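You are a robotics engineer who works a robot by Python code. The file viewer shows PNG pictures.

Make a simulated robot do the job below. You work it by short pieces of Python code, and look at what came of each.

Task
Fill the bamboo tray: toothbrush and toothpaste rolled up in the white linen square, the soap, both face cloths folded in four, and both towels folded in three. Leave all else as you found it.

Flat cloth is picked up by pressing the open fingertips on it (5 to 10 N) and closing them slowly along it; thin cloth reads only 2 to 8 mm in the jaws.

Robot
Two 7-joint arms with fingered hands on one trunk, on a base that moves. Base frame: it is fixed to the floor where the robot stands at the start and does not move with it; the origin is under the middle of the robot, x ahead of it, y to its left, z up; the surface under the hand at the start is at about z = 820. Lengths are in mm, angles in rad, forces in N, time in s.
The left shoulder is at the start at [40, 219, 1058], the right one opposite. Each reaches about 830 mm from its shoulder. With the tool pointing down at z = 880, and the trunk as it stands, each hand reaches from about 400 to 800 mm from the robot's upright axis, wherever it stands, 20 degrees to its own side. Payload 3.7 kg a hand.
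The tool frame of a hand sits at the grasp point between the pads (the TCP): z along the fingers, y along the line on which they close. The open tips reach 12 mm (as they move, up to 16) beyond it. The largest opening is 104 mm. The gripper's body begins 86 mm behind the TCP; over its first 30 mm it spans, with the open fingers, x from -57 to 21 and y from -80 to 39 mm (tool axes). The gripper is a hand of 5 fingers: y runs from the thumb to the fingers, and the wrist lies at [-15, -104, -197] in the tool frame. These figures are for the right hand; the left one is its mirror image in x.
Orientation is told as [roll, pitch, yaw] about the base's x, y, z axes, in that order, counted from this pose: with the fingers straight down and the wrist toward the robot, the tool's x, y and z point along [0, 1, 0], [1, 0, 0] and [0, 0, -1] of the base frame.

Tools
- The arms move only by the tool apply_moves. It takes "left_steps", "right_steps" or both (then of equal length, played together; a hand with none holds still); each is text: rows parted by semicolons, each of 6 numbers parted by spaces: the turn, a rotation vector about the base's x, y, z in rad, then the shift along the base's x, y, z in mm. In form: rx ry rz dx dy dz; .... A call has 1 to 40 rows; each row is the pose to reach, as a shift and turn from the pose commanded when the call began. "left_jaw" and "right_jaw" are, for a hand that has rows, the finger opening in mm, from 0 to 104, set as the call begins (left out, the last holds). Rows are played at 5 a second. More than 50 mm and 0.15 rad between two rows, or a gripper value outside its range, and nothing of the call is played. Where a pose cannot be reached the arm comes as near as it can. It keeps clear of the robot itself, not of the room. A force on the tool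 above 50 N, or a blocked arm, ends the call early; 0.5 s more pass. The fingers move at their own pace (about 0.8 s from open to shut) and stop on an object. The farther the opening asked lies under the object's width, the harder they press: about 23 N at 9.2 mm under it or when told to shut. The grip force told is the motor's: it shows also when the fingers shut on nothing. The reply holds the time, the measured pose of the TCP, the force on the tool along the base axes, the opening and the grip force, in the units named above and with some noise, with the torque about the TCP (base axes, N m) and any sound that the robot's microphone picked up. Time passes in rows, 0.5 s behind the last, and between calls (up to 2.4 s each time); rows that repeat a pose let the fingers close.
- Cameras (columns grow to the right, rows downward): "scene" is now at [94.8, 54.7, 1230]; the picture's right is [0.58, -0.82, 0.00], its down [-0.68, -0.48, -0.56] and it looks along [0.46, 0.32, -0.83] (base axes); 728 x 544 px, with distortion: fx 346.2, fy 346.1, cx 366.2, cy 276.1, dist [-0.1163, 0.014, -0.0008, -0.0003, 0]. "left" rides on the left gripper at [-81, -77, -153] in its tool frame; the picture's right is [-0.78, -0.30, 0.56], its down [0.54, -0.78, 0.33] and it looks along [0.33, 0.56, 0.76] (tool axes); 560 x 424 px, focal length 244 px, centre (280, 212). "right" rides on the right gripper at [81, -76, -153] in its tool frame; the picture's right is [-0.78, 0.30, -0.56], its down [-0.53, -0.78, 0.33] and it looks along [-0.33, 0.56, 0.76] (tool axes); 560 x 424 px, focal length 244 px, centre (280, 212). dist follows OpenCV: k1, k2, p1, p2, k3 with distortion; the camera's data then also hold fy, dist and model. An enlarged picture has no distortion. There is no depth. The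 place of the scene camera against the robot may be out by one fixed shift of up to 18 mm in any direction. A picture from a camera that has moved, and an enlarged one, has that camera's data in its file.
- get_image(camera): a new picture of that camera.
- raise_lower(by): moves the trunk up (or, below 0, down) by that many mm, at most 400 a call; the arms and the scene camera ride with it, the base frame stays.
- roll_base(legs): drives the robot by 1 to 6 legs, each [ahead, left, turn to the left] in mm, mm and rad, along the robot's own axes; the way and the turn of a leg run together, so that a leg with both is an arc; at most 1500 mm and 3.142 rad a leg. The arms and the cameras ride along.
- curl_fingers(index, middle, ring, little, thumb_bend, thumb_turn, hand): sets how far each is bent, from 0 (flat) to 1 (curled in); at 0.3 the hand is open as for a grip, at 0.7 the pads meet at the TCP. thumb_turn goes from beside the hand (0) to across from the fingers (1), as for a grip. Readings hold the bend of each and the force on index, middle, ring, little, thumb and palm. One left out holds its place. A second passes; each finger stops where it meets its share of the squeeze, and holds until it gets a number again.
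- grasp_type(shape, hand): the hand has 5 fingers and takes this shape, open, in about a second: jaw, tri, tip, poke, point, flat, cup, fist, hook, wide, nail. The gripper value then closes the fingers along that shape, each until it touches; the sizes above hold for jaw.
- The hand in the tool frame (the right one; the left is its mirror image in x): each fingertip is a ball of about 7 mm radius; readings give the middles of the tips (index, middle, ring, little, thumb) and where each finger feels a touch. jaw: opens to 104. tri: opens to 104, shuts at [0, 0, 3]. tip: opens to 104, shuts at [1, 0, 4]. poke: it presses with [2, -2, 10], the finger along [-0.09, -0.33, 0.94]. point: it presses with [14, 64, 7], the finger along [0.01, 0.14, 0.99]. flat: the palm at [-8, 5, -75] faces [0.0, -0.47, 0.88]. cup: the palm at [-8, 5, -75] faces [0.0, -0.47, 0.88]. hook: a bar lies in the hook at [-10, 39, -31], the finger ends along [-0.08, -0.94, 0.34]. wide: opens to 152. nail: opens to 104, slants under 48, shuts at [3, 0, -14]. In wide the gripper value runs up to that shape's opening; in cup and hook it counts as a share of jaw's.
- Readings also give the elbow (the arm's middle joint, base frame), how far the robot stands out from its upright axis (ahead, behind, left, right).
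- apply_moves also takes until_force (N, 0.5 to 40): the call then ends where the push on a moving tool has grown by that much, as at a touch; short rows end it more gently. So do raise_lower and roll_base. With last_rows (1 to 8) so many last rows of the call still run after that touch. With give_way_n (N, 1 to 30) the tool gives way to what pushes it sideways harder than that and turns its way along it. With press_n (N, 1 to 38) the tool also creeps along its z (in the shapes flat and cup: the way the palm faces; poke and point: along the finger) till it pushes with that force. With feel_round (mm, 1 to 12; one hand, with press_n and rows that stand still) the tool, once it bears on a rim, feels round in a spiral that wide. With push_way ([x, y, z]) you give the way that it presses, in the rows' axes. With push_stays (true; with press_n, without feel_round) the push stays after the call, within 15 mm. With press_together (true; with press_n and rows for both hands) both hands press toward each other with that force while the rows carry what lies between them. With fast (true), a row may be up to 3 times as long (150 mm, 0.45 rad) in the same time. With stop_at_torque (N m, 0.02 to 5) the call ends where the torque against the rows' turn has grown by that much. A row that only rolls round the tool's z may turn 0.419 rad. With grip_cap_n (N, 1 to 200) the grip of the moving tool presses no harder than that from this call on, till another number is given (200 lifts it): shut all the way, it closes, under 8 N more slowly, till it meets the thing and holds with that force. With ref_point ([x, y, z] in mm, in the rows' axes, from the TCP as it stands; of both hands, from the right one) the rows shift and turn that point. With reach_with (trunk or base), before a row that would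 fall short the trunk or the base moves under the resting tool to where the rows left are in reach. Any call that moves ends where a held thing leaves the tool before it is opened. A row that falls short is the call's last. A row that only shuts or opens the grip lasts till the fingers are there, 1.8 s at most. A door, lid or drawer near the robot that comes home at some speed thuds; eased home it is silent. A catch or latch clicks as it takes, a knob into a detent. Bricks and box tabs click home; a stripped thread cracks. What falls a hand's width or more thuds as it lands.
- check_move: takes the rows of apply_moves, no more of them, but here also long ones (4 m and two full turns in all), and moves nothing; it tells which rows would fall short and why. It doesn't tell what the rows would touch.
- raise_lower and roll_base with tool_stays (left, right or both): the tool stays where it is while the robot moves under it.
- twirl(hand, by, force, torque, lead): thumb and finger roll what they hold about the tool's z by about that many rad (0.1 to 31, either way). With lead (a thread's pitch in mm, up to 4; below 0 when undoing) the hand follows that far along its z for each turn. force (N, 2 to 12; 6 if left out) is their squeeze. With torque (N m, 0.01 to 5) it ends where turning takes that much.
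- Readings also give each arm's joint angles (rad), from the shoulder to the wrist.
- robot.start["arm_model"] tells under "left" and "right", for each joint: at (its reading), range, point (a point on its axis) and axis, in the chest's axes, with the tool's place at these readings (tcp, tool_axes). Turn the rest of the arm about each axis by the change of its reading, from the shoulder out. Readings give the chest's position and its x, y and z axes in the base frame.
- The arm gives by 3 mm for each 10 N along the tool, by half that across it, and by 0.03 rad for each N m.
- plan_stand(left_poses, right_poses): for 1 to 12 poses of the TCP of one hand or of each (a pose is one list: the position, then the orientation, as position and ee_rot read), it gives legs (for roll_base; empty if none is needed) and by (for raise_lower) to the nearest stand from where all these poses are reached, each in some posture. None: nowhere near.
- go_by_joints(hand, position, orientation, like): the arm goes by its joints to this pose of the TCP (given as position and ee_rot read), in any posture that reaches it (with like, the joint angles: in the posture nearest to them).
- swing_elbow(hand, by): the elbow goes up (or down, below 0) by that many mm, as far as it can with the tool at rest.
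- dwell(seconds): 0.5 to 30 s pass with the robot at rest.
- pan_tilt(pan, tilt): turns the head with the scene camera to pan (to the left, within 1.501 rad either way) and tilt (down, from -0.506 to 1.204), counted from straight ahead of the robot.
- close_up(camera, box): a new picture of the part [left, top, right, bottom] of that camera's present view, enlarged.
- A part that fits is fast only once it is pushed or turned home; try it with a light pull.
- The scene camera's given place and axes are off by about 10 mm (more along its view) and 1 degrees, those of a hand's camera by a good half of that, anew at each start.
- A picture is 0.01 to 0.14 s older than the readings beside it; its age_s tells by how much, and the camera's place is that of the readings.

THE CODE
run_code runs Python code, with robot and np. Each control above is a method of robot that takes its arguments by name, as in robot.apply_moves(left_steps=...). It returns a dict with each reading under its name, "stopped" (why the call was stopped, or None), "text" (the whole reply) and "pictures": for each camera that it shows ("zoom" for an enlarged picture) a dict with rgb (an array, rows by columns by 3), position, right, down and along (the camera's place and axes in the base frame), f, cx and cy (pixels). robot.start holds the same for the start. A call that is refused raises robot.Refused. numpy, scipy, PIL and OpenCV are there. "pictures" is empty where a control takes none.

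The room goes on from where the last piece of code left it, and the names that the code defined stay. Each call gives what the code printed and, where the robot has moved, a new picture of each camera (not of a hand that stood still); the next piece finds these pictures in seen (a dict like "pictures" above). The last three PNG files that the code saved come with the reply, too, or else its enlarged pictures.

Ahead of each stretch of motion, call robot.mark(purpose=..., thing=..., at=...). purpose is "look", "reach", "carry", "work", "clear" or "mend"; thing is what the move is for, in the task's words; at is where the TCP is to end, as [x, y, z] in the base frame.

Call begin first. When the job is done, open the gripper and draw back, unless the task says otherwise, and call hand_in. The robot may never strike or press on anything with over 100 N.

Request:
begin()

```text
The code runs in /workdir/runs/start0.
clock: 0.0
left_position: [393.0, 456.1, 1025.7]
left_ee_rot: [-0.001, 0.0, 0.0]
left_ft_force: [0.1, 0.4, 0.7]
left_ft_torque: [0.04, -0.02, 0.02]
left_opening: 103.3
left_gripper_force: 0.1
left_shape: jaw
left_bend: [0.3, 0.3, 0.3, 0.3, 0.3, 0.97]
left_finger forces: [0.0, 0.0, 0.0, 0.0, 0.0, 0.1]
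left_fingertips: [[-6.0, 58.6, 2.6], [11.5, 58.6, 4.1], [27.3, 60.1, 0.7], [42.9, 56.9, -18.5], [-0.6, -58.8, 1.9]]
left_joint angles: [0.194, 1.513, 0.442, 1.895, 1.517, -1.576, 0.298]
left_elbow: [56.5, 536.9, 1053.7]
right_position: [424.1, 42.8, 1002.9]
right_ee_rot: [0.0, 0.0, 0.0]
right_ft_force: [0.9, 0.0, 0.3]
right_ft_torque: [0.02, 0.01, -0.04]
right_opening: 103.6
right_gripper_force: 0.0
right_shape: jaw
right_bend: [0.3, 0.3, 0.3, 0.3, 0.3, 0.97]
right_finger forces: [0.1, 0.0, 0.0, 0.0, 0.0, 0.0]
right_fingertips: [[6.3, 57.8, 2.6], [-11.1, 59.3, 4.0], [-27.8, 58.9, 0.1], [-42.0, 56.6, -19.5], [0.0, -58.7, 1.9]]
right_joint angles: [1.627, 0.126, -1.143, 1.857, 1.051, -2.011, 1.485]
right_elbow: [354.8, -239.3, 1085.6]
trunk travel left (down, up): [-295.0, 176.0]
robot x, y, heading: [1.3, 0.0, 0.001]
stands out: [500.0, 401.0, 600.0, 305.0]
chest position: [0.6, 2.1, 1059.1]
chest axes: [[1.0, 0.0, -0.001], [0.0, 1.0, -0.0023], [0.001, 0.0023, 1.0]]
head pan, tilt: [0.614, 0.972]
at 0 s; pictures: scene, right, left
```

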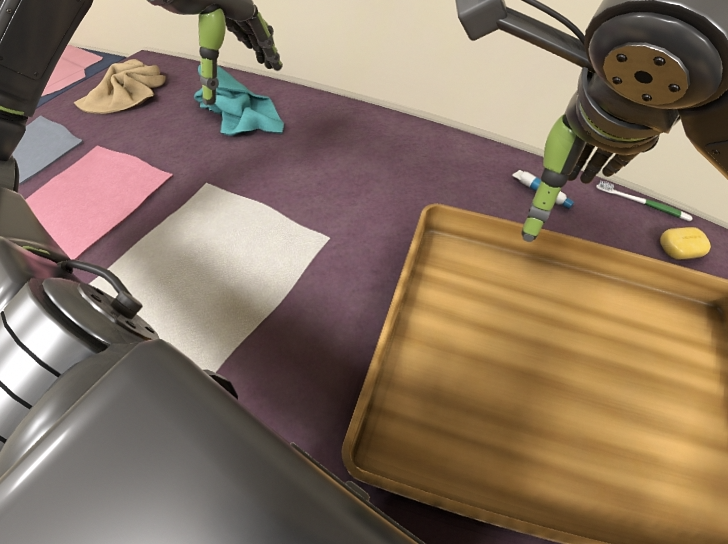

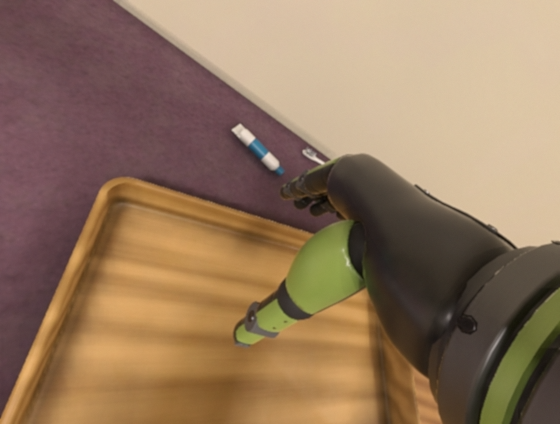

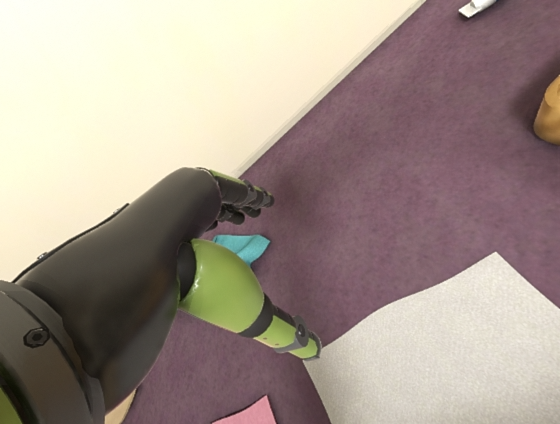

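```python
import numpy as np, cv2, json
from PIL import Image
print(robot.start.keys())
for k,v in robot.start['pictures'].items():
    print(k,{a:(b if a!='rgb' else b.shape) for a,b in v.items()})
print(robot.start['arm_model'])
print([m for m in dir(robot) if not m.startswith('_')])
```

```text
dict_keys(['stopped', 'text', 'clock', 'left_position', 'left_ee_rot', 'left_ft_force', 'left_ft_torque', 'left_opening', 'left_gripper_force', 'left_shape', 'left_bend', 'left_finger forces', 'left_fingertips', 'left_joint angles', 'left_elbow', 'right_position', 'right_ee_rot', 'right_ft_force', 'right_ft_torque', 'right_opening', 'right_gripper_force', 'right_shape', 'right_bend', 'right_finger forces', 'right_fingertips', 'right_joint angles', 'right_elbow', 'trunk travel left (down, up)', 'robot x, y, heading', 'stands out', 'chest position', 'chest axes', 'head pan, tilt', 'pictures', 'arm_model'])
scene {'position': array([  94.8,   54.7, 1230. ]), 'right': array([ 0.5765, -0.8171,  0.0013]), 'down': array([-0.6753, -0.4773, -0.5622]), 'along': array([ 0.46  ,  0.3232, -0.827 ]), 'f': 346.2, 'cx': 366.2, 'cy': 276.1, 'fy': 346.1, 'dist': array([-0.1163,  0.014 , -0.0008, -0.0003,  0.    ]), 'model': 'radial', 'age_s': 0.114, 'rgb': (544, 728, 3)}
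right {'position': array([ 348.9,  124.8, 1155.9]), 'right': array([ 0.2963, -0.7761,  0.5566]), 'down': array([-0.7767, -0.5349, -0.3325]), 'along': array([ 0.5559, -0.3339, -0.7613]), 'f': 243.9, 'cx': 280.0, 'cy': 212.0, 'age_s': 0.11, 'rgb': (424, 560, 3)}
left {'position': array([ 316.5,  375.6, 1178.5]), 'right': array([-0.2978, -0.7764, -0.5554]), 'down': array([-0.7768,  0.5353, -0.3316]), 'along': array([ 0.5548,  0.3328, -0.7625]), 'f': 243.9, 'cx': 280.0, 'cy': 212.0, 'age_s': 0.1, 'rgb': (424, 560, 3)}
{'left': {'at': [0.19338, 1.51372, 0.44174, 1.89543, 1.51756, -1.57673, 0.29897], 'range': [[-1.15192, 2.96706], [-0.40143, 2.56563], [-2.56563, 2.56563], [0.03491, 2.51327], [-2.86234, 2.86234], [-2.00713, 2.00713], [-3.00197, 3.00197]], 'point': [[39.0, 148.2, 1.0], [39.0, 216.7, 1.1], [40.0, 311.7, -4.0], [58.6, 533.9, -4.0], [135.0, 525.2, 53.0], [286.1, 466.1, 168.4], [319.3, 466.3, 124.5]], 'axis': [[0.0, -1.0, -0.0023], [0.9812, -0.0004, 0.1932], [-0.011, -0.9985, 0.0537], [0.5938, -0.0497, -0.8031], [-0.759, 0.2967, -0.5796], [-0.2351, -0.955, -0.181], [-0.6026, -0.0029, 0.798]], 'slides': [False, False, False, False, False, False, False], 'tcp': [390.8, 451.8, -28.8], 'tool_axes': [[0.0, 1.0, 0.0036], [1.0, 0.0, 0.001], [0.001, 0.0036, -1.0]]}, 'right': {'at': [1.62752, 0.12584, -1.14267, 1.85755, 1.05139, -2.00992, 1.48458], 'range': [[-1.15192, 2.96706], [-0.40143, 2.56563], [-2.56563, 2.56563], [0.03491, 2.51327], [-2.86234, 2.86234], [-2.00713, 2.00713], [-3.00197, 3.00197]], 'point': [[39.0, -153.0, 0.3], [39.0, -221.6, 0.1], [133.2, -233.5, 5.5], [354.9, -243.4, 26.6], [356.3, -156.3, 66.6], [317.7, 22.9, 144.2], [350.8, 23.1, 100.3]], 'axis': [[0.0, -1.0, -0.0023], [0.0577, 0.0023, -0.9983], [0.9904, -0.1256, 0.0569], [-0.1044, -0.4139, 0.9043],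 [-0.1939, 0.9003, 0.3897], [0.7949, -0.0886, 0.6002], [0.6028, 0.003, -0.7979]], 'slides': [False, False, False, False, False, False, False], 'tcp': [422.4, 38.7, -52.8], 'tool_axes': [[0.0001, 1.0, 0.0038], [1.0, -0.0001, 0.0012], [0.0012, 0.0038, -1.0]]}}
['Refused', 'start']
at 0 s; pictures: none, as the robot has not moved
```

```python
PICS={}
def save(p,name):
    PICS[name]=p
    Image.fromarray(p['rgb']).save(name+'.png')
def ray(p,u,v):
    f=p['f'];fy=p.get('fy',f)
    x=(u-p['cx'])/f;y=(v-p['cy'])/fy
    if 'dist' in p and p['dist'] is not None and np.any(p['dist']):
        K=np.array([[f,0,p['cx']],[0,fy,p['cy']],[0,0,1]])
        q=cv2.undistortPointsIter(np.array([[[u,v]]],float),K,np.array(p['dist'],float),None,None,(cv2.TERM_CRITERIA_COUNT|cv2.TERM_CRITERIA_EPS,100,1e-9))[0,0]
        x,y=q
    d=np.array(p['right'])*x+np.array(p['down'])*y+np.array(p['along'])
    return np.array(p['position'],float),d/np.linalg.norm(d)
def bp(p,u,v,z=820):
    o,d=ray(p,u,v);t=(z-o[2])/d[2];return o+t*d
def proj(p,P):
    P=np.atleast_2d(np.array(P,float))-np.array(p['position'])
    z=P@p['along'];x=P@p['right']/z;y=P@p['down']/z
    if 'dist' in p and p['dist'] is not None:
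        k1,k2,p1,p2,k3=p['dist'];r2=x*x+y*y;rad=1+k1*r2+k2*r2*r2+k3*r2**3
        x,y=x*rad+2*p1*x*y+p2*(r2+2*x*x), y*rad+p1*(r2+2*y*y)+2*p2*x*y
    return np.stack([x*p['f']+p['cx'],y*p.get('fy',p['f'])+p['cy']],1)
def tri(obs):
    A=np.zeros((3,3));b=np.zeros(3)
    for p,u,v in obs:
        o,d=ray(p,u,v);M=np.eye(3)-np.outer(d,d);A+=M;b+=M@o
    X=np.linalg.solve(A,b)
    res=[np.linalg.norm(np.cross(X-ray(p,u,v)[0],ray(p,u,v)[1])) for p,u,v in obs]
    return X,res
np.set_printoptions(precision=1,suppress=True,linewidth=150)
for k,v in robot.start['pictures'].items(): PICS['s_'+k]=v
robot.mark(purpose='look',thing='cloths and towels on the table',at=[393,456,1026])
r=robot.pan_tilt(pan=1.25,tilt=0.7)
print(r['text'])
print(r['pictures'].keys())
```

```text
clock: 1.4
left_position: [392.8, 455.9, 1026.1]
left_ee_rot: [-0.001, 0.0, 0.0]
left_ft_force: [0.8, -0.2, 0.5]
left_ft_torque: [-0.04, -0.03, 0.0]
left_opening: 103.3
left_gripper_force: 0.0
left_shape: jaw
left_bend: [0.3, 0.3, 0.3, 0.3, 0.3, 0.97]
left_finger forces: [0.0, 0.0, 0.0, 0.1, 0.0, 0.0]
left_fingertips: [[-6.0, 58.6, 2.6], [11.5, 58.6, 4.1], [27.3, 60.1, 0.7], [42.9, 56.9, -18.5], [-0.6, -58.8, 1.9]]
left_joint angles: [0.194, 1.517, 0.44, 1.895, 1.52, -1.576, 0.3]
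left_elbow: [58.9, 536.4, 1056.1]
right_position: [423.9, 42.9, 1002.7]
right_ee_rot: [-0.001, 0.001, 0.0]
right_ft_force: [0.5, -0.1, -0.2]
right_ft_torque: [-0.01, 0.06, 0.0]
right_opening: 103.6
right_gripper_force: 0.0
right_shape: jaw
right_bend: [0.3, 0.3, 0.3, 0.3, 0.3, 0.97]
right_finger forces: [0.0, 0.0, 0.1, 0.0, 0.0, 0.0]
right_fingertips: [[6.3, 57.8, 2.6], [-11.1, 59.3, 4.0], [-27.8, 58.9, 0.1], [-42.0, 56.6, -19.5], [0.0, -58.7, 1.9]]
right_joint angles: [1.627, 0.126, -1.143, 1.857, 1.052, -2.011, 1.485]
right_elbow: [354.8, -239.3, 1085.6]
trunk travel left (down, up): [-295.0, 176.0]
robot x, y, heading: [1.3, 0.0, 0.001]
stands out: [500.0, 401.0, 600.0, 305.0]
chest position: [0.6, 2.1, 1059.1]
chest axes: [[1.0, 0.0, -0.0009], [0.0, 1.0, -0.0023], [0.0009, 0.0023, 1.0]]
head pan, tilt: [1.248, 0.7]
dict_keys([])
at 1 s; pictures: scene
```

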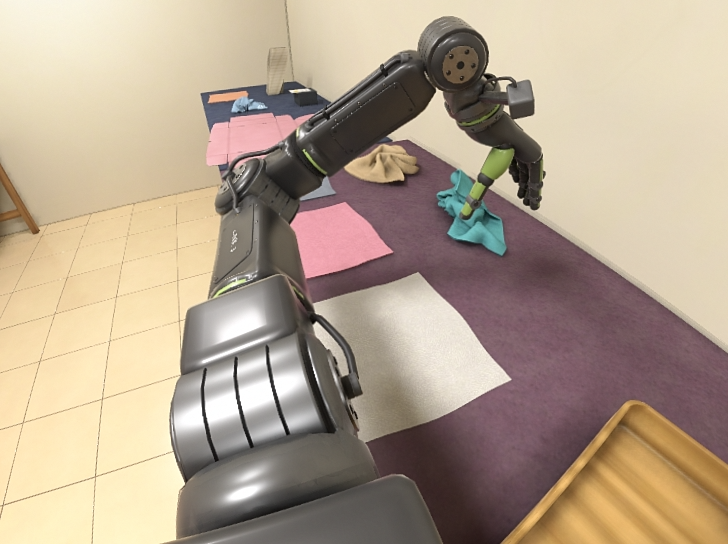

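```python
PICS['p1']=seen['scene']
p=seen['scene']
z=robot.close_up(camera='scene',box=[180,30,380,180]); print(z['pictures'].keys())
save(z['pictures']['zoom'],'z1')
z=robot.close_up(camera='scene',box=[280,120,520,300]); save(z['pictures']['zoom'],'z2')
for n,uv in dict(lin_a=(419,272),lin_b=(511,379),lin_c=(365,441),pink_a=(346,202),pink_b=(393,252),tan=(385,162),teal=(470,215),blue=(335,194),pinkbig=(260,135),tray=(637,402)).items():
    print(n,bp(p,*uv))
```

```text
dict_keys(['zoom'])
lin_a [323.5 576.4 820. ]
lin_b [348.5 305.5 820. ]
lin_c [115.3 289.6 820. ]
pink_a [265.3 901.6 820. ]
pink_b [299.3 655.1 820. ]
tan [ 461.4 1126.3  820. ]
teal [542.9 740.6 820. ]
blue [249.3 955.8 820. ]
pinkbig [  93.8 1562.6  820. ]
tray [505.4 200.6 820. ]
at 1 s; pictures: z1.png, z2.png
```

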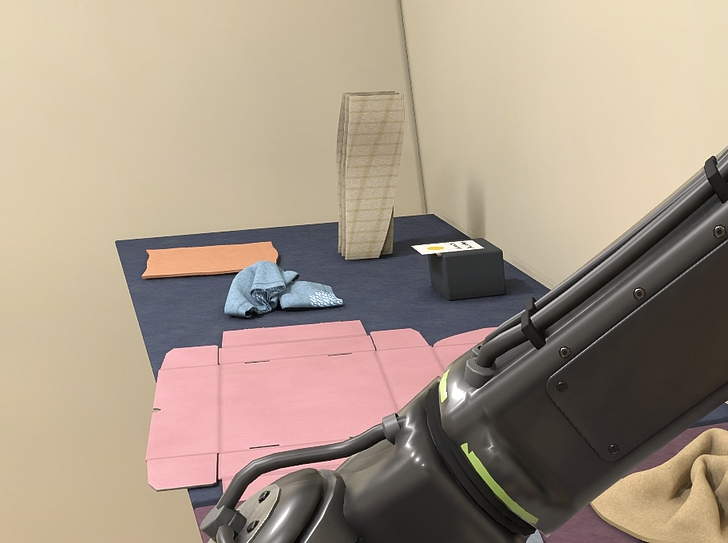

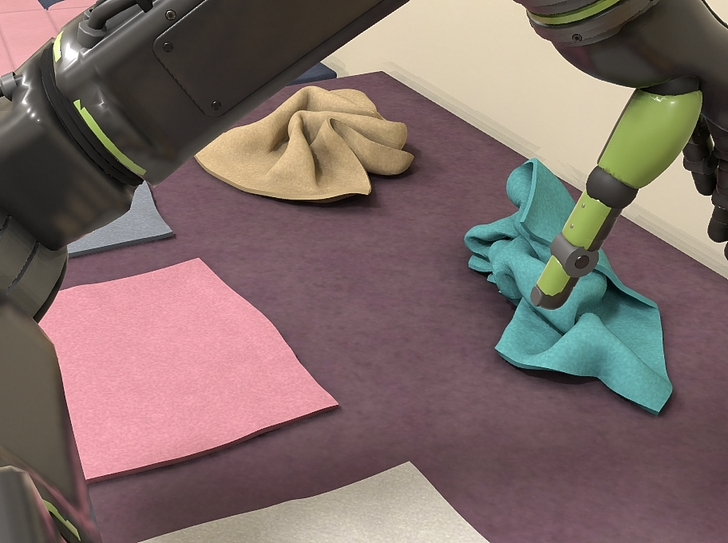

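```python
robot.mark(purpose='look',thing='bamboo tray, toothbrush, toothpaste, soap',at=[424,43,1003])
r=robot.pan_tilt(pan=-0.15,tilt=0.95)
p=robot.get_image(camera='scene')['pictures']['scene'];PICS['p2']=p
print(p['position'])
```

```text
[ 112.2  -11.1 1232.1]
at 3 s; pictures: scene
```

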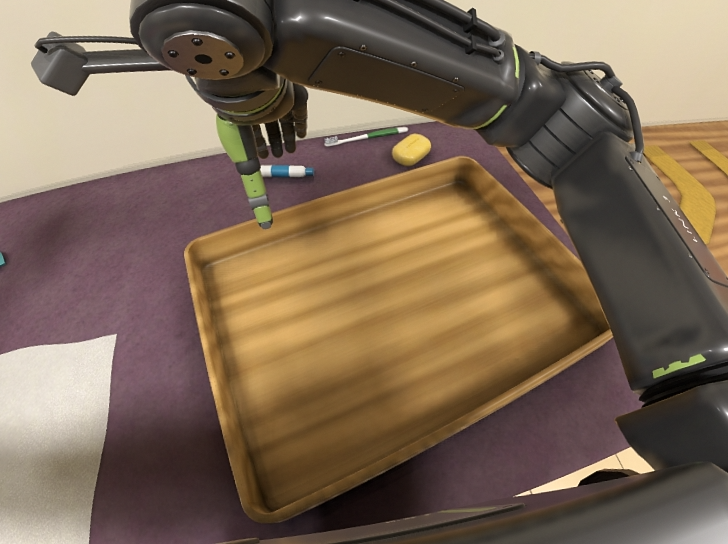

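```python
def ortho(p,x0,x1,y0,y1,z=820,s=1.0,grid=50,name=None):
    # picture: up=+x, left=+y
    H=int((x1-x0)*s);W=int((y1-y0)*s)
    vv,uu=np.mgrid[0:H,0:W]
    P=np.stack([x1-vv/s,y1-uu/s,np.full(vv.shape,z,float)],-1).reshape(-1,3)
    q=proj(p,P).reshape(H,W,2).astype(np.float32)
    Pd=(P-p['position']);zz=(Pd@p['along']).reshape(H,W)
    rr=(np.hypot(Pd@p['right'],Pd@p['down']).reshape(H,W))/np.maximum(zz,1e-6)
    q[(zz<=0)|(rr>1.9)]=-1
    im=cv2.remap(p['rgb'],q[...,0],q[...,1],cv2.INTER_CUBIC)
    im=np.ascontiguousarray(im)
    if grid:
        ov=im.copy()
        for x in range(int(np.ceil(x0/grid)*grid),int(x1)+1,grid):
            v=int(round((x1-x)*s));cv2.line(ov,(0,v),(W,v),(255,255,255),1)
        for y in range(int(np.ceil(y0/grid)*grid),int(y1)+1,grid):
            u=int(round((y1-y)*s));cv2.line(ov,(u,0),(u,H),(255,255,255),1)
        im=cv2.addWeighted(im,0.75,ov,0.25,0)
        for x in range(int(np.ceil(x0/grid)*grid),int(x1)+1,grid):
            v=int(round((x1-x)*s));cv2.putText(im,str(x),(2,v-2),cv2.FONT_HERSHEY_SIMPLEX,0.38,(255,255,0),1,cv2.LINE_AA)
        for y in range(int(np.ceil(y0/grid)*grid),int(y1)+1,grid):
            u=int(round((y1-y)*s));cv2.putText(im,str(y),(u+2,H-4),cv2.FONT_HERSHEY_SIMPLEX,0.38,(0,255,255),1,cv2.LINE_AA)
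    if name: Image.fromarray(im).save(name+'.png')
    return im
S=PICS['s_scene'];R=PICS['s_right'];L=PICS['s_left']
print('lin corner',tri([(S,329,238),(L,496,252),(PICS['p1'],511,379),(PICS['p2'],116,334)]))
print('paste tail',tri([(S,516,175),(R,237,127)]))
print('paste tail',tri([(L,463,13),(R,237,127)]))
print('paste cap',tri([(S,572,204),(R,282,173),(PICS['p2'],313,171)]))
print('tray corner',tri([(S,430,206),(R,112,181),(PICS['p2'],187,244),(PICS['p1'],634,401)]))
ortho(PICS['p2'],0,800,-500,500,name='o2');ortho(S,0,800,-200,1200,s=0.8,name='o1');ortho(PICS['p1'],0,800,100,1400,s=0.8,name='o3');
```

```text
lin corner (array([356.8, 305.7, 814.4]), [np.float64(5.065111147201095), np.float64(6.661085528225765), np.float64(4.847018596148334), np.float64(3.42078190649468)])
paste tail (array([752.7, 123.2, 764.4]), [np.float64(4.779416242590771), np.float64(4.77941624259075)])
paste tail (array([675.9, 120.3, 841. ]), [np.float64(0.6405492871834223), np.float64(0.6405492871834509)])
paste cap (array([677. ,   4.3, 810.7]), [np.float64(3.127969353515147), np.float64(5.837156669987701), np.float64(3.117928947081733)])
tray corner (array([471.6, 198.3, 853.5]), [np.float64(2.830128624361668), np.float64(0.8531291176205532), np.float64(4.8724546497788594), np.float64(2.847571945348605)])
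at 3 s; pictures: o2.png, o1.png, o3.png
```

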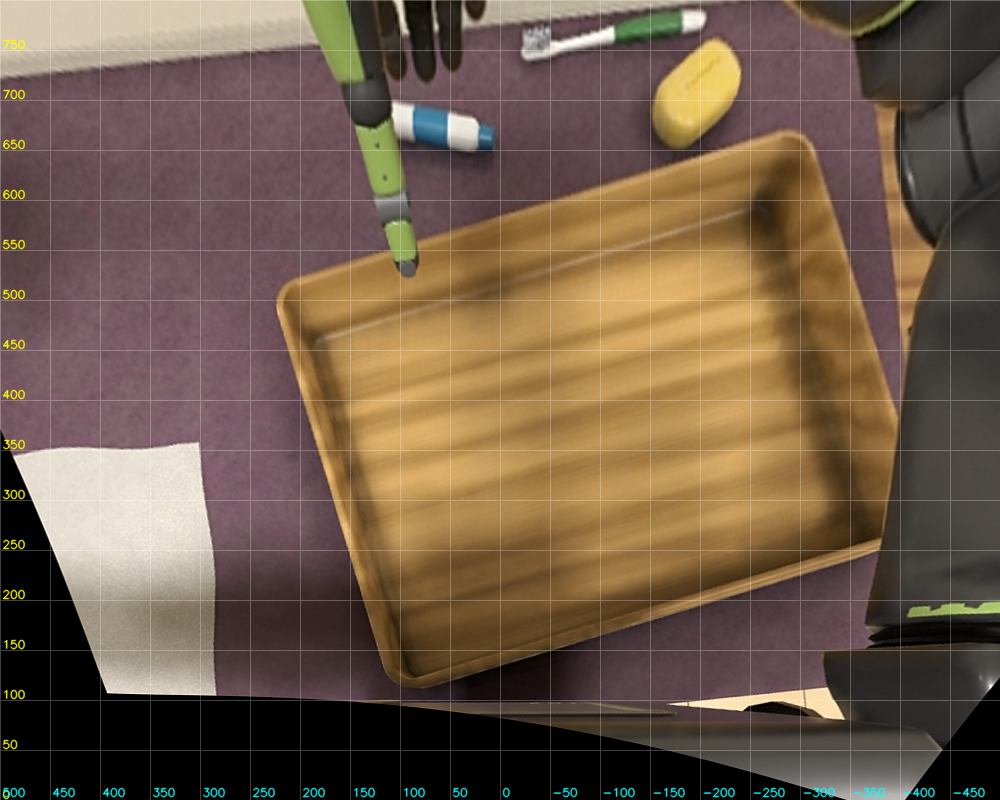

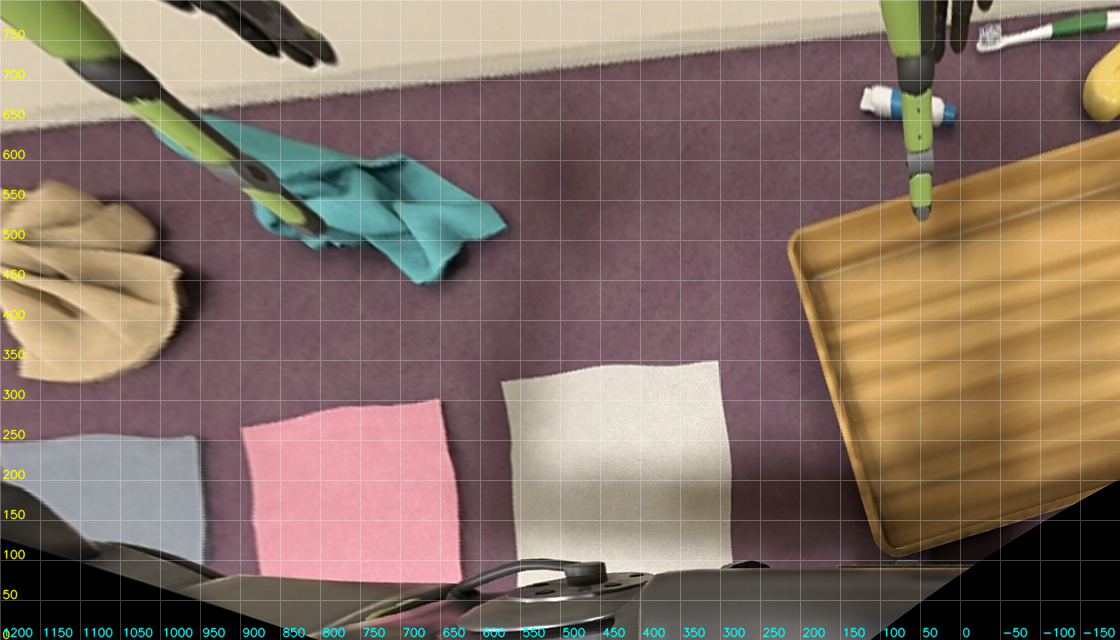

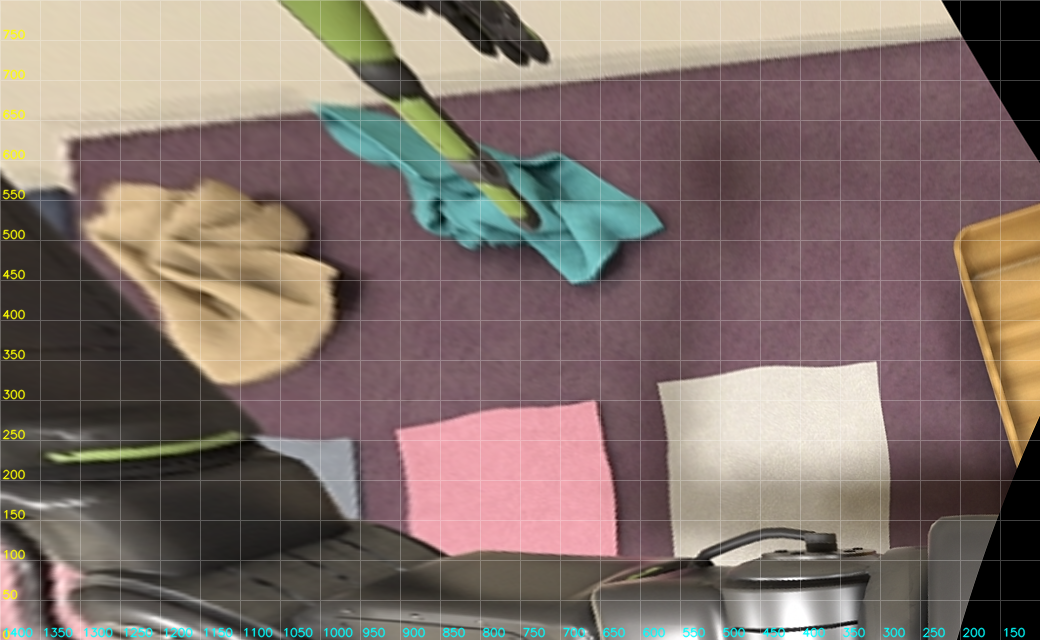

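```python
def zoom(cam,box,name):
    z=robot.close_up(camera=cam,box=box)['pictures']['zoom'];save(z,name);return z
z=zoom('scene',[305,90,445,195],'z1')
print({a:(b if a!='rgb' else b.shape) for a,b in z.items()})
zoom('scene',[215,105,335,235],'z2')
zoom('right',[215,100,355,206],'z3');
```

```text
{'position': array([ 112.2,  -11.1, 1232.1]), 'right': array([-0.2, -1. ,  0. ]), 'down': array([-0.8,  0.1, -0.6]), 'along': array([ 0.6, -0.1, -0.8]), 'f': 1673.8, 'cx': 319.1, 'cy': 937.3, 'age_s': 0.098, 'rgb': (543, 728, 3)}
at 3 s; pictures: z1.png, z2.png, z3.png
```

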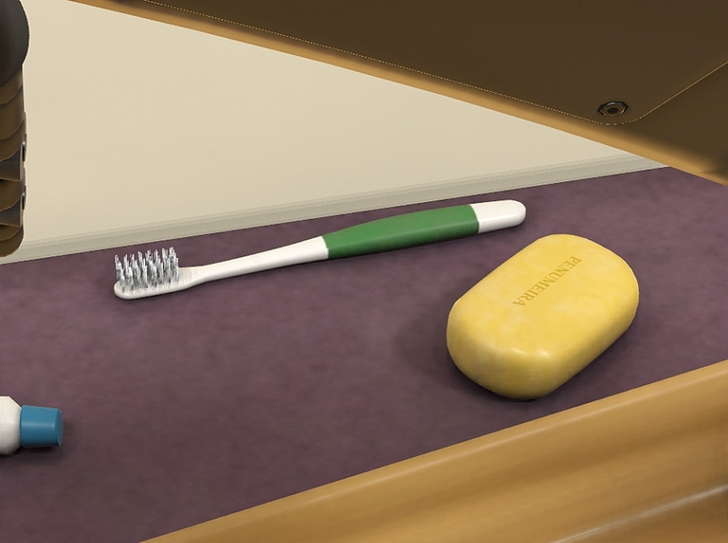

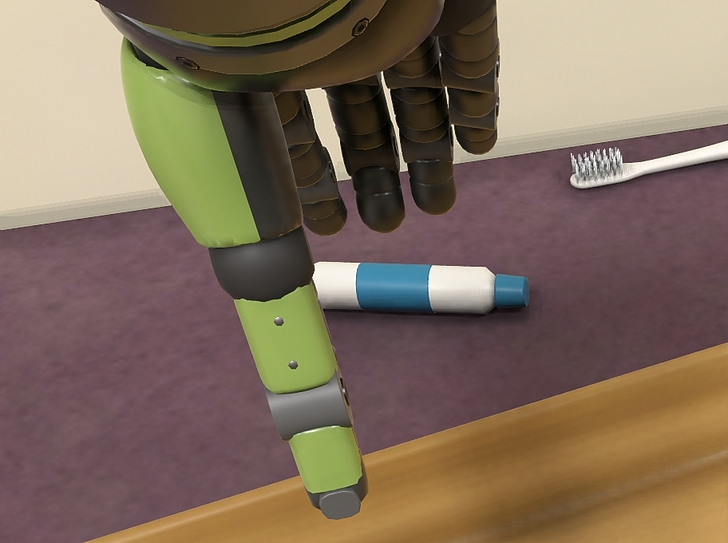

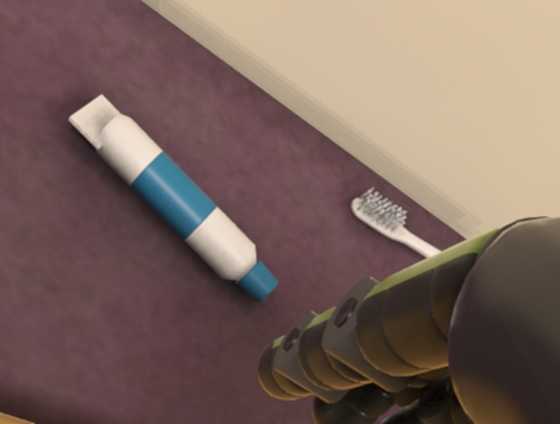

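```python
from scipy.spatial.transform import Rotation as Rot
R0=np.array([[0,1,0],[1,0,0],[0,0,-1]],float).T
def Rof(rpy): return Rot.from_euler('xyz',rpy).as_matrix()@R0
def rpyof(Rm): return Rot.from_matrix(Rm@R0.T).as_euler('xyz')
def tips(r,h):
    return np.array(r[h+'_position'])+np.array(r[h+'_fingertips'])@Rof(r[h+'_ee_rot']).T
LAST=r
def draw(p,P,name=None,rad=7,im=None,col=(255,0,0)):
    im=p['rgb'].copy() if im is None else im
    P=np.atleast_2d(P)
    for X,q in zip(P,proj(p,P)):
        d=(X-p['position'])@p['along']
        if d<=0: continue
        cv2.circle(im,(int(round(q[0]*16)),int(round(q[1]*16))),max(16,int(rad*p['f']/d*16)),col,1,cv2.LINE_AA,4)
    if name: Image.fromarray(im).save(name+'.png')
    return im
PICS['zbrush']=PICS['z1'];PICS['zpaste']=PICS['z2'];PICS['zRpaste']=PICS['z3']
draw(PICS['z2'],tips(r,'right'),'d1')
print(proj(PICS['z2'],tips(r,'right')))
z=zoom('right',[200,140,400,380],'z3');draw(z,tips(r,'right'),'d2');PICS['zRtips']=z
print(proj(z,tips(r,'right')))
z=zoom('left',[170,160,370,400],'z3');draw(z,tips(r,'left'),'d3');PICS['zLtips']=z
print(proj(z,tips(r,'left')))
import os;os.remove('z3.png')
```

```text
[[339.8 175.5]
 [400.7 171.7]
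 [455.4 155.6]
 [494.7  92.7]
 [356.9 447.5]]
[[267.5 105.2]
 [291.9 122.4]
 [319.8 137.5]
 [366.1 143.7]
 [195.3 357.3]]
[[274.2  65.1]
 [250.5  84.8]
 [223.7  96.5]
 [176.7 105.6]
 [349.5 316.1]]
at 3 s; pictures: d1.png, d2.png, d3.png
```

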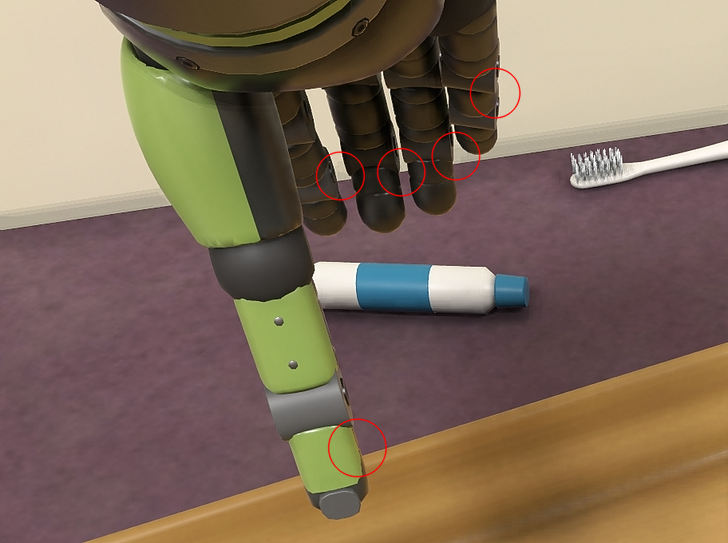

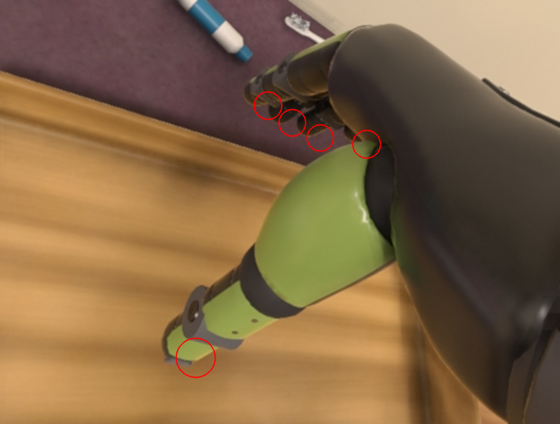

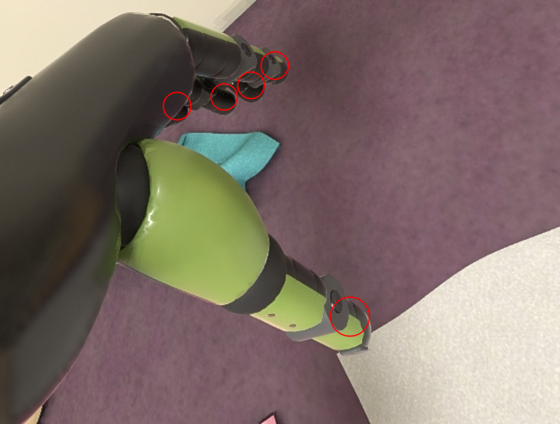

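```python
def crops(items,name,half=16,sc=8):
    tiles=[]
    for p,u,v in items:
        u0,v0=int(round(u))-half,int(round(v))-half
        im=cv2.copyMakeBorder(p['rgb'],half*2,half*2,half*2,half*2,cv2.BORDER_CONSTANT)[v0+2*half:v0+4*half,u0+2*half:u0+4*half]
        t=cv2.resize(im,None,fx=sc,fy=sc,interpolation=cv2.INTER_CUBIC)
        c=(int((u-u0+.5)*sc),int((v-v0+.5)*sc))
        cv2.drawMarker(t,c,(255,0,0),cv2.MARKER_CROSS,14,1)
        cv2.putText(t,f'{u},{v}',(2,12),cv2.FONT_HERSHEY_SIMPLEX,0.45,(255,255,0),1,cv2.LINE_AA)
        tiles.append(t)
    while len(tiles)%4: tiles.append(np.zeros_like(tiles[0]))
    Image.fromarray(np.vstack([np.hstack(tiles[i:i+4]) for i in range(0,len(tiles),4)])).save(name+'.png')
P1=PICS['p1'];P2=PICS['p2']
crops([(S,329,238),(L,496,252),(P1,511,379),(P2,116,334),(S,207,183),(P1,419,272),(S,172,175),(P1,393,252),(L,267,395),(S,283,131),(P1,503,255),(L,271,241),(S,208,99),(S,277,64),(P1,466,213),(P1,534,204)],'c1')
crops([(S,530,233),(P2,264,222),(S,513,175),(L,459,11),(L,468,19),(R,231,130),(R,241,123),(S,571,204),(R,281,173),(S,599,187),(R,303,151),(P2,325,144)],'c2')
```

```text
at 3 s; pictures: c1.png, c2.png
```

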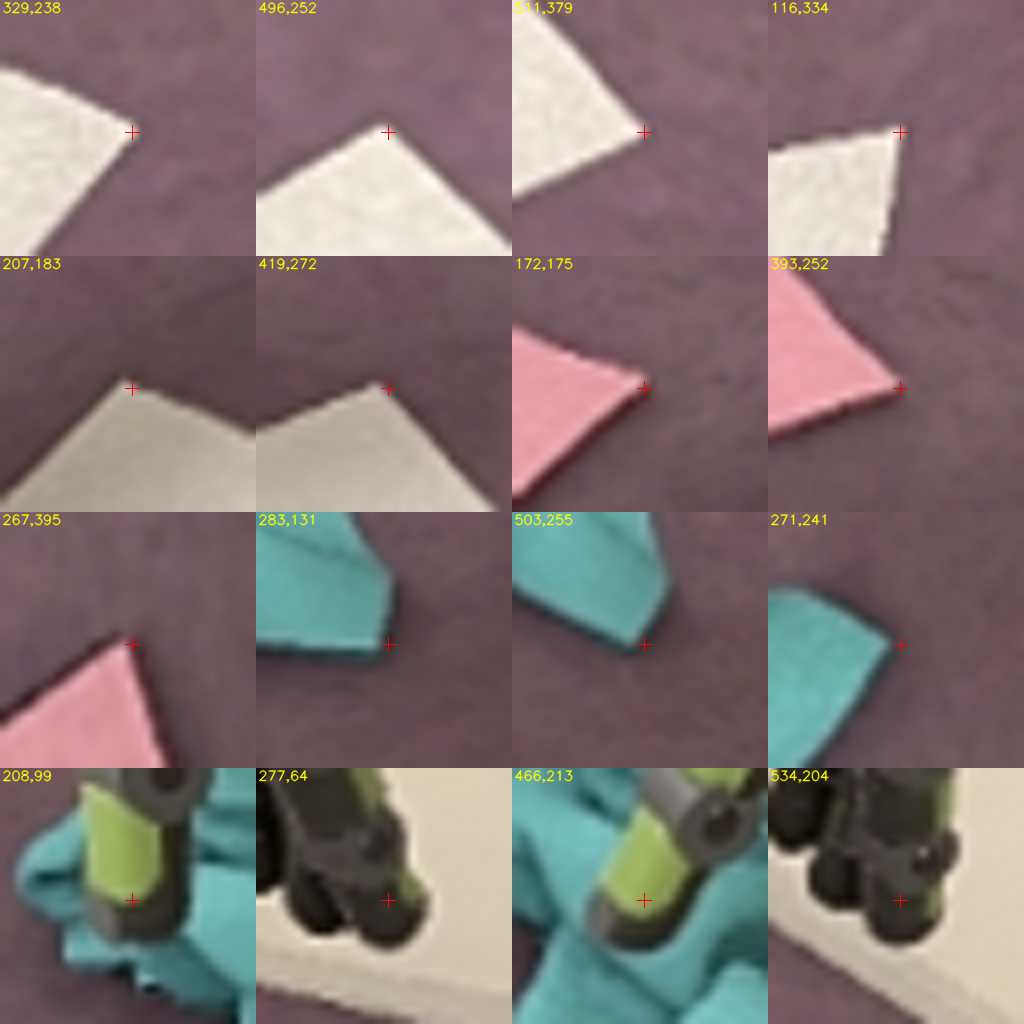

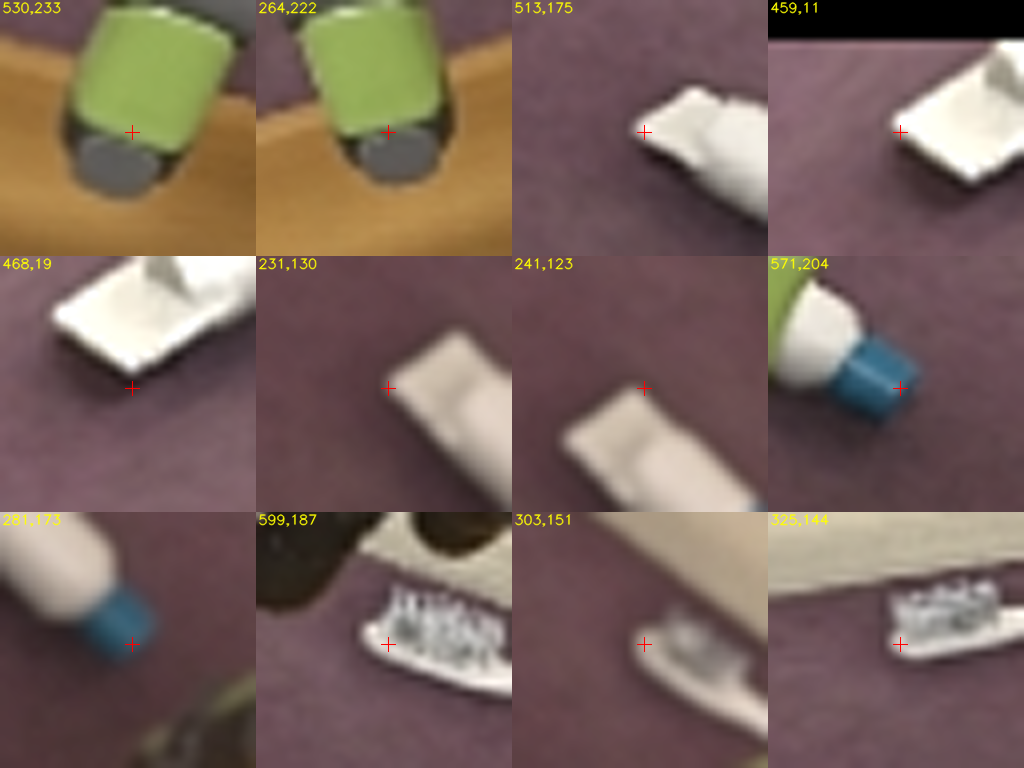

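```python
from scipy.optimize import least_squares
CAL={'scene':np.zeros(9),'left':np.zeros(6),'right':np.zeros(6)}
def cor(p,cam,c=None,heading=None):
    c=CAL[cam] if c is None else c
    if 'raw' in p: p=p['raw']
    A=np.array([p['right'],p['down'],p['along']],float).T
    U,_,Vt=np.linalg.svd(A);A=U@Vt
    pos=np.array(p['position'],float)+A@c[:3]
    if cam=='scene':
        h=p.get('heading',0.0) if heading is None else heading
        pos=pos+Rot.from_euler('z',h).apply(c[6:9])
    A=A@Rot.from_rotvec(c[3:6]).as_matrix()
    q=dict(p);q.update(position=pos,right=A[:,0],down=A[:,1],along=A[:,2],raw=p,cam=cam)
    q['cx']=p['cx']-0.5;q['cy']=p['cy']-0.5
    return q
KNOWN=[] # (cam,p,u,v,X,sigma_mm)
FREE={} # name: dict(obs=[(cam,p,u,v)], z=None or (offset over table, sigma))
tr=tips(r,'right');tl=tips(r,'left');ZP=PICS['zpaste']
for uv,X,s in zip([(324,213),(381,210),(433,192),(475,132),(338,487)],tr,[1,1,1,1,2]): KNOWN.append(('scene',ZP,*uv,X,s))
KNOWN+= [('scene',S,529.3,233,tr[4],2),('scene',S,208.5,98.5,tl[4],2),('scene',S,277,64.5,tl[0],1.3),('scene',P1,465.5,213,tl[4],2),('scene',P1,534,204.3,tl[0],1.3)]
KNOWN+= [('right',PICS['zRtips'],259,92,tr[0],1),('right',PICS['zRtips'],183,343,tr[4],1.5),('right',PICS['zRpaste'],287,370,tr[0],1)]
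KNOWN+= [('left',PICS['zLtips'],275,67,tl[0],1),('left',PICS['zLtips'],252,88,tl[1],1),('left',PICS['zLtips'],351,332,tl[4],1.5)]
FREE['linR']=dict(obs=[('scene',S,329.6,237.5),('left',L,495.5,250.7),('scene',P1,511.5,379),('scene',P2,116.3,333.3)],z=(2,1))
FREE['linL']=dict(obs=[('scene',S,206,181.8),('scene',P1,417.8,271.2)],z=(2,1))
FREE['pinkR']=dict(obs=[('scene',S,172.6,173.4),('scene',P1,393.3,251.6),('left',L,266,394)],z=(4,1))
FREE['teal']=dict(obs=[('scene',S,281.8,131.6),('scene',P1,501.6,255.4),('left',L,270,240.5)],z=(6,6))
FREE['tailN']=dict(obs=[('scene',S,511.5,174.5),('left',L,468,17),('right',R,230.6,129.3),('right',PICS['zRpaste'],69,119)],z=(13,5))
FREE['tailF']=dict(obs=[('scene',S,519.5,169.5),('left',L,458,9.8),('right',R,239.8,122.6),('right',PICS['zRpaste'],102,95)],z=(13,5))
FREE['cap']=dict(obs=[('scene',ZP,526,290),('right',PICS['zRpaste'],268,287),('scene',S,571.3,204)],z=(13,4))
FREE['brushtip']=dict(obs=[('scene',PICS['zbrush'],114,289),('scene',ZP,570,180),('right',PICS['zRpaste'],352,203)],z=(6,4))
ZT=[820.,6.]
def BA(verbose=True):
    names=list(FREE)
    x0=np.concatenate([CAL['scene'],CAL['left'],CAL['right'],[ZT[0]]]+[bp(cor(FREE[n]['obs'][0][1],FREE[n]['obs'][0][0]),*FREE[n]['obs'][0][2:4],z=825) for n in names])
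    def res(x,det=False):
        C={'scene':x[:9],'left':x[9:15],'right':x[15:21]};zt=x[21]
        out=[];info=[]
        out+=list(C['scene']/np.array([6,6,9,.012,.012,.012,8,8,8]))
        for k in('left','right'): out+=list(C[k]/np.array([4,4,5,.007,.007,.007]))
        out.append((zt-ZT[0])/ZT[1])
        cache={}
        def e(cam,p,u,v,X):
            if id(p) not in cache: cache[id(p)]=cor(p,cam,C[cam])
            q=cache[id(p)];d=(X-q['position'])@q['along']
            return (proj(q,X)[0]-[u,v])*d/q['f']
        for cam,p,u,v,X,s in KNOWN:
            ee=e(cam,p,u,v,X);out+=list(ee/s);info.append(('K',cam,ee))
        for i,n in enumerate(names):
            X=x[22+3*i:25+3*i]
            for cam,p,u,v in FREE[n]['obs']:
                ee=e(cam,p,u,v,X);out+=list(ee/FREE[n].get('s',1.2));info.append((n,cam,ee))
            if FREE[n].get('z'): out.append((X[2]-zt-FREE[n]['z'][0])/FREE[n]['z'][1])
        return info if det else np.array(out)
    s=least_squares(res,x0,x_scale=np.where(np.isin(np.arange(len(x0)),[3,4,5,12,13,14,18,19,20]),.002,1))
    x=s.x;CAL.update(scene=x[:9].copy(),left=x[9:15].copy(),right=x[15:21].copy())
    for i,n in enumerate(names): FREE[n]['X']=x[22+3*i:25+3*i]
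    if verbose:
        for k in CAL: print(k,CAL[k][:3],np.degrees(CAL[k][3:6]).round(2).tolist(),CAL[k][6:])
        print('zt',x[21],'cost',s.cost)
        for n in names: print(n,FREE[n]['X'])
        print([(a,b,c.round(1).tolist()) for a,b,c in res(x,True) if np.abs(c).max()>1.3])
BA()
```

```text
scene [  8.9  -2.4 -10.4] [0.26, -0.08, 0.18] [ 4.8  0.7 -0.2]
left [-0.9 -1.8  3.1] [0.09, -0.03, 0.08] []
right [3.5 5.8 0.8] [0.0, 0.31, 0.21] []
zt 817.2169994933225 cost 12.63018025450031
linR [365.9 302.6 819.2]
linL [340.1 583.4 819.2]
pinkR [317.1 659.4 821.4]
teal [536.1 570.1 822.9]
tailN [672.6 116.5 830.9]
tailF [703.4 110.1 826.8]
cap [666.1  -1.4 829.3]
brushtip [762.1 -30.  823.2]
[('K', 'scene', [0.6, -1.7]), ('K', 'left', [0.7, -2.1])]
at 3 s; pictures: none, as the robot has not moved
```

```python
zt=818
ZB=cor(PICS['zbrush'],'scene');ZPc=cor(ZP,'scene');Sc=cor(S,'scene');P1c=cor(P1,'scene');P2c=cor(P2,'scene');Rc=cor(R,'right');Lc=cor(L,'left')
for n,uv,h in [('head',(114,289),5),('green start',(326,247),6),('green end',(475,219),6),('end',(526,211),6),('gmid top',(400,214),10),('gmid bot',(400,248),2)]: print(n,bp(ZB,*uv,z=zt+h))
for uv in [(0,266),(300,222),(660,168)]: print('table back',bp(ZB,*uv,z=zt))
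for uv in [(0,243),(300,201),(630,151)]: print('wall line?',bp(ZB,*uv,z=zt))
for uv in [(358,286),(430,289)]: print('band',bp(ZPc,*uv,z=zt+13))
a=bp(ZPc,430,265,z=zt+13);b=bp(ZPc,430,313,z=zt+13);print(a,b,np.linalg.norm(ray(ZPc,430,265)[1]-ray(ZPc,430,313)[1])*np.linalg.norm(a-ZPc['position']))
print('tray FL',tri([(Sc,430,206),(Rc,112,181),(P2c,187,244),(P1c,634,401)]))
print('tray NL',tri([(Sc,346,468),(P2c,253,520)]))
ortho(ZB,620,820,-280,0,z=zt+8,s=3,grid=20,name='o1')
ortho(P2c,50,820,-450,350,z=zt+40,s=1.1,grid=50,name='o2')
ortho(ZB,620,820,-280,0,z=zt+25,s=3,grid=20,name='o3');
```

```text
head [762.3 -30.1 823. ]
green start [ 778.  -124.5  824. ]
green end [ 789.4 -193.6  824. ]
end [ 792.2 -217.5  824. ]
gmid top [ 791.9 -159.9  828. ]
gmid bot [ 778.5 -157.7  820. ]
table back [795.   17.9 818. ]
table back [ 808.9 -117.5  818. ]
table back [ 827.6 -290.3  818. ]
wall line? [812.9  17.1 818. ]
wall line? [ 825.9 -120.   818. ]
wall line? [ 844.2 -280.3  818. ]
band [678.3  78.6 831. ]
band [670.7  44.2 831. ]
[689.5  43.8 831. ] [652.5  44.6 831. ] 22.655660949624192
tray FL (array([459.4, 183.6, 881.6]), [np.float64(1.929145842639597), np.float64(0.34483367155599615), np.float64(2.0919346357365964), np.float64(1.3746161380953381)])
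tray NL (array([114.5,  75.2, 907.8]), [np.float64(2.172044661269449), np.float64(2.172044661269495)])
at 3 s; pictures: o1.png, o2.png, o3.png
```

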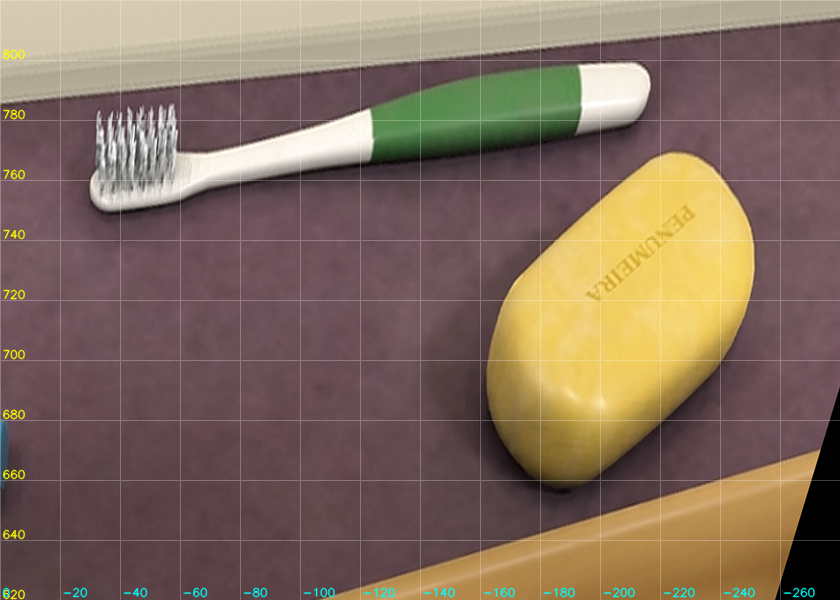

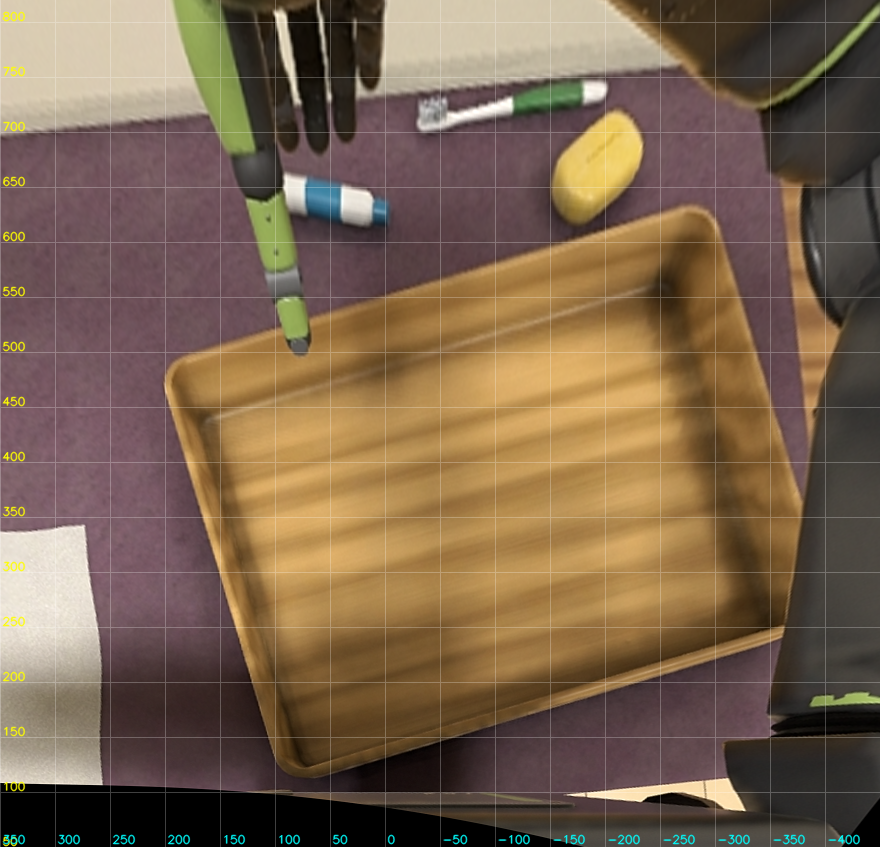

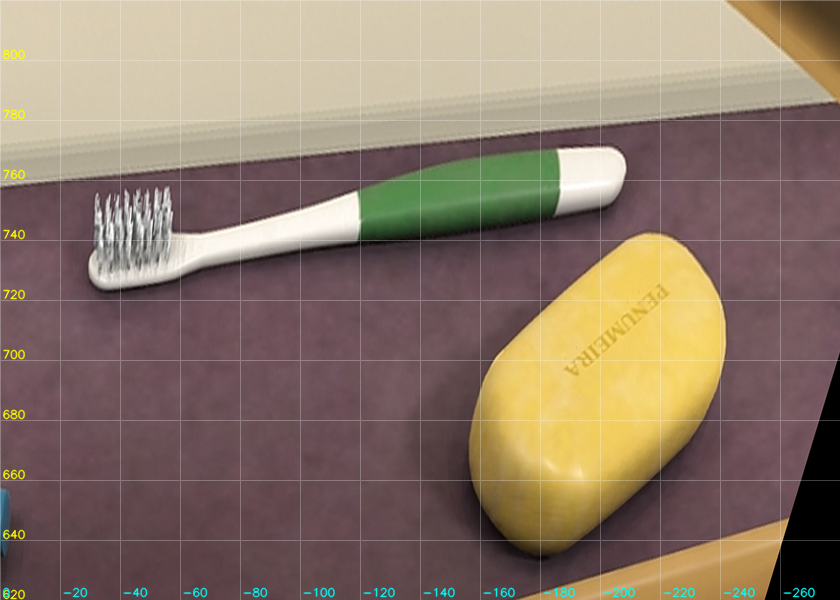

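```python
z=zoom('scene',[600,90,728,186],'z1')
z2=zoom('scene',[440,100,560,190],'z2')
z3=zoom('scene',[0,150,160,270],'z3')
```

```text
at 3 s; pictures: z1.png, z2.png, z3.png
```

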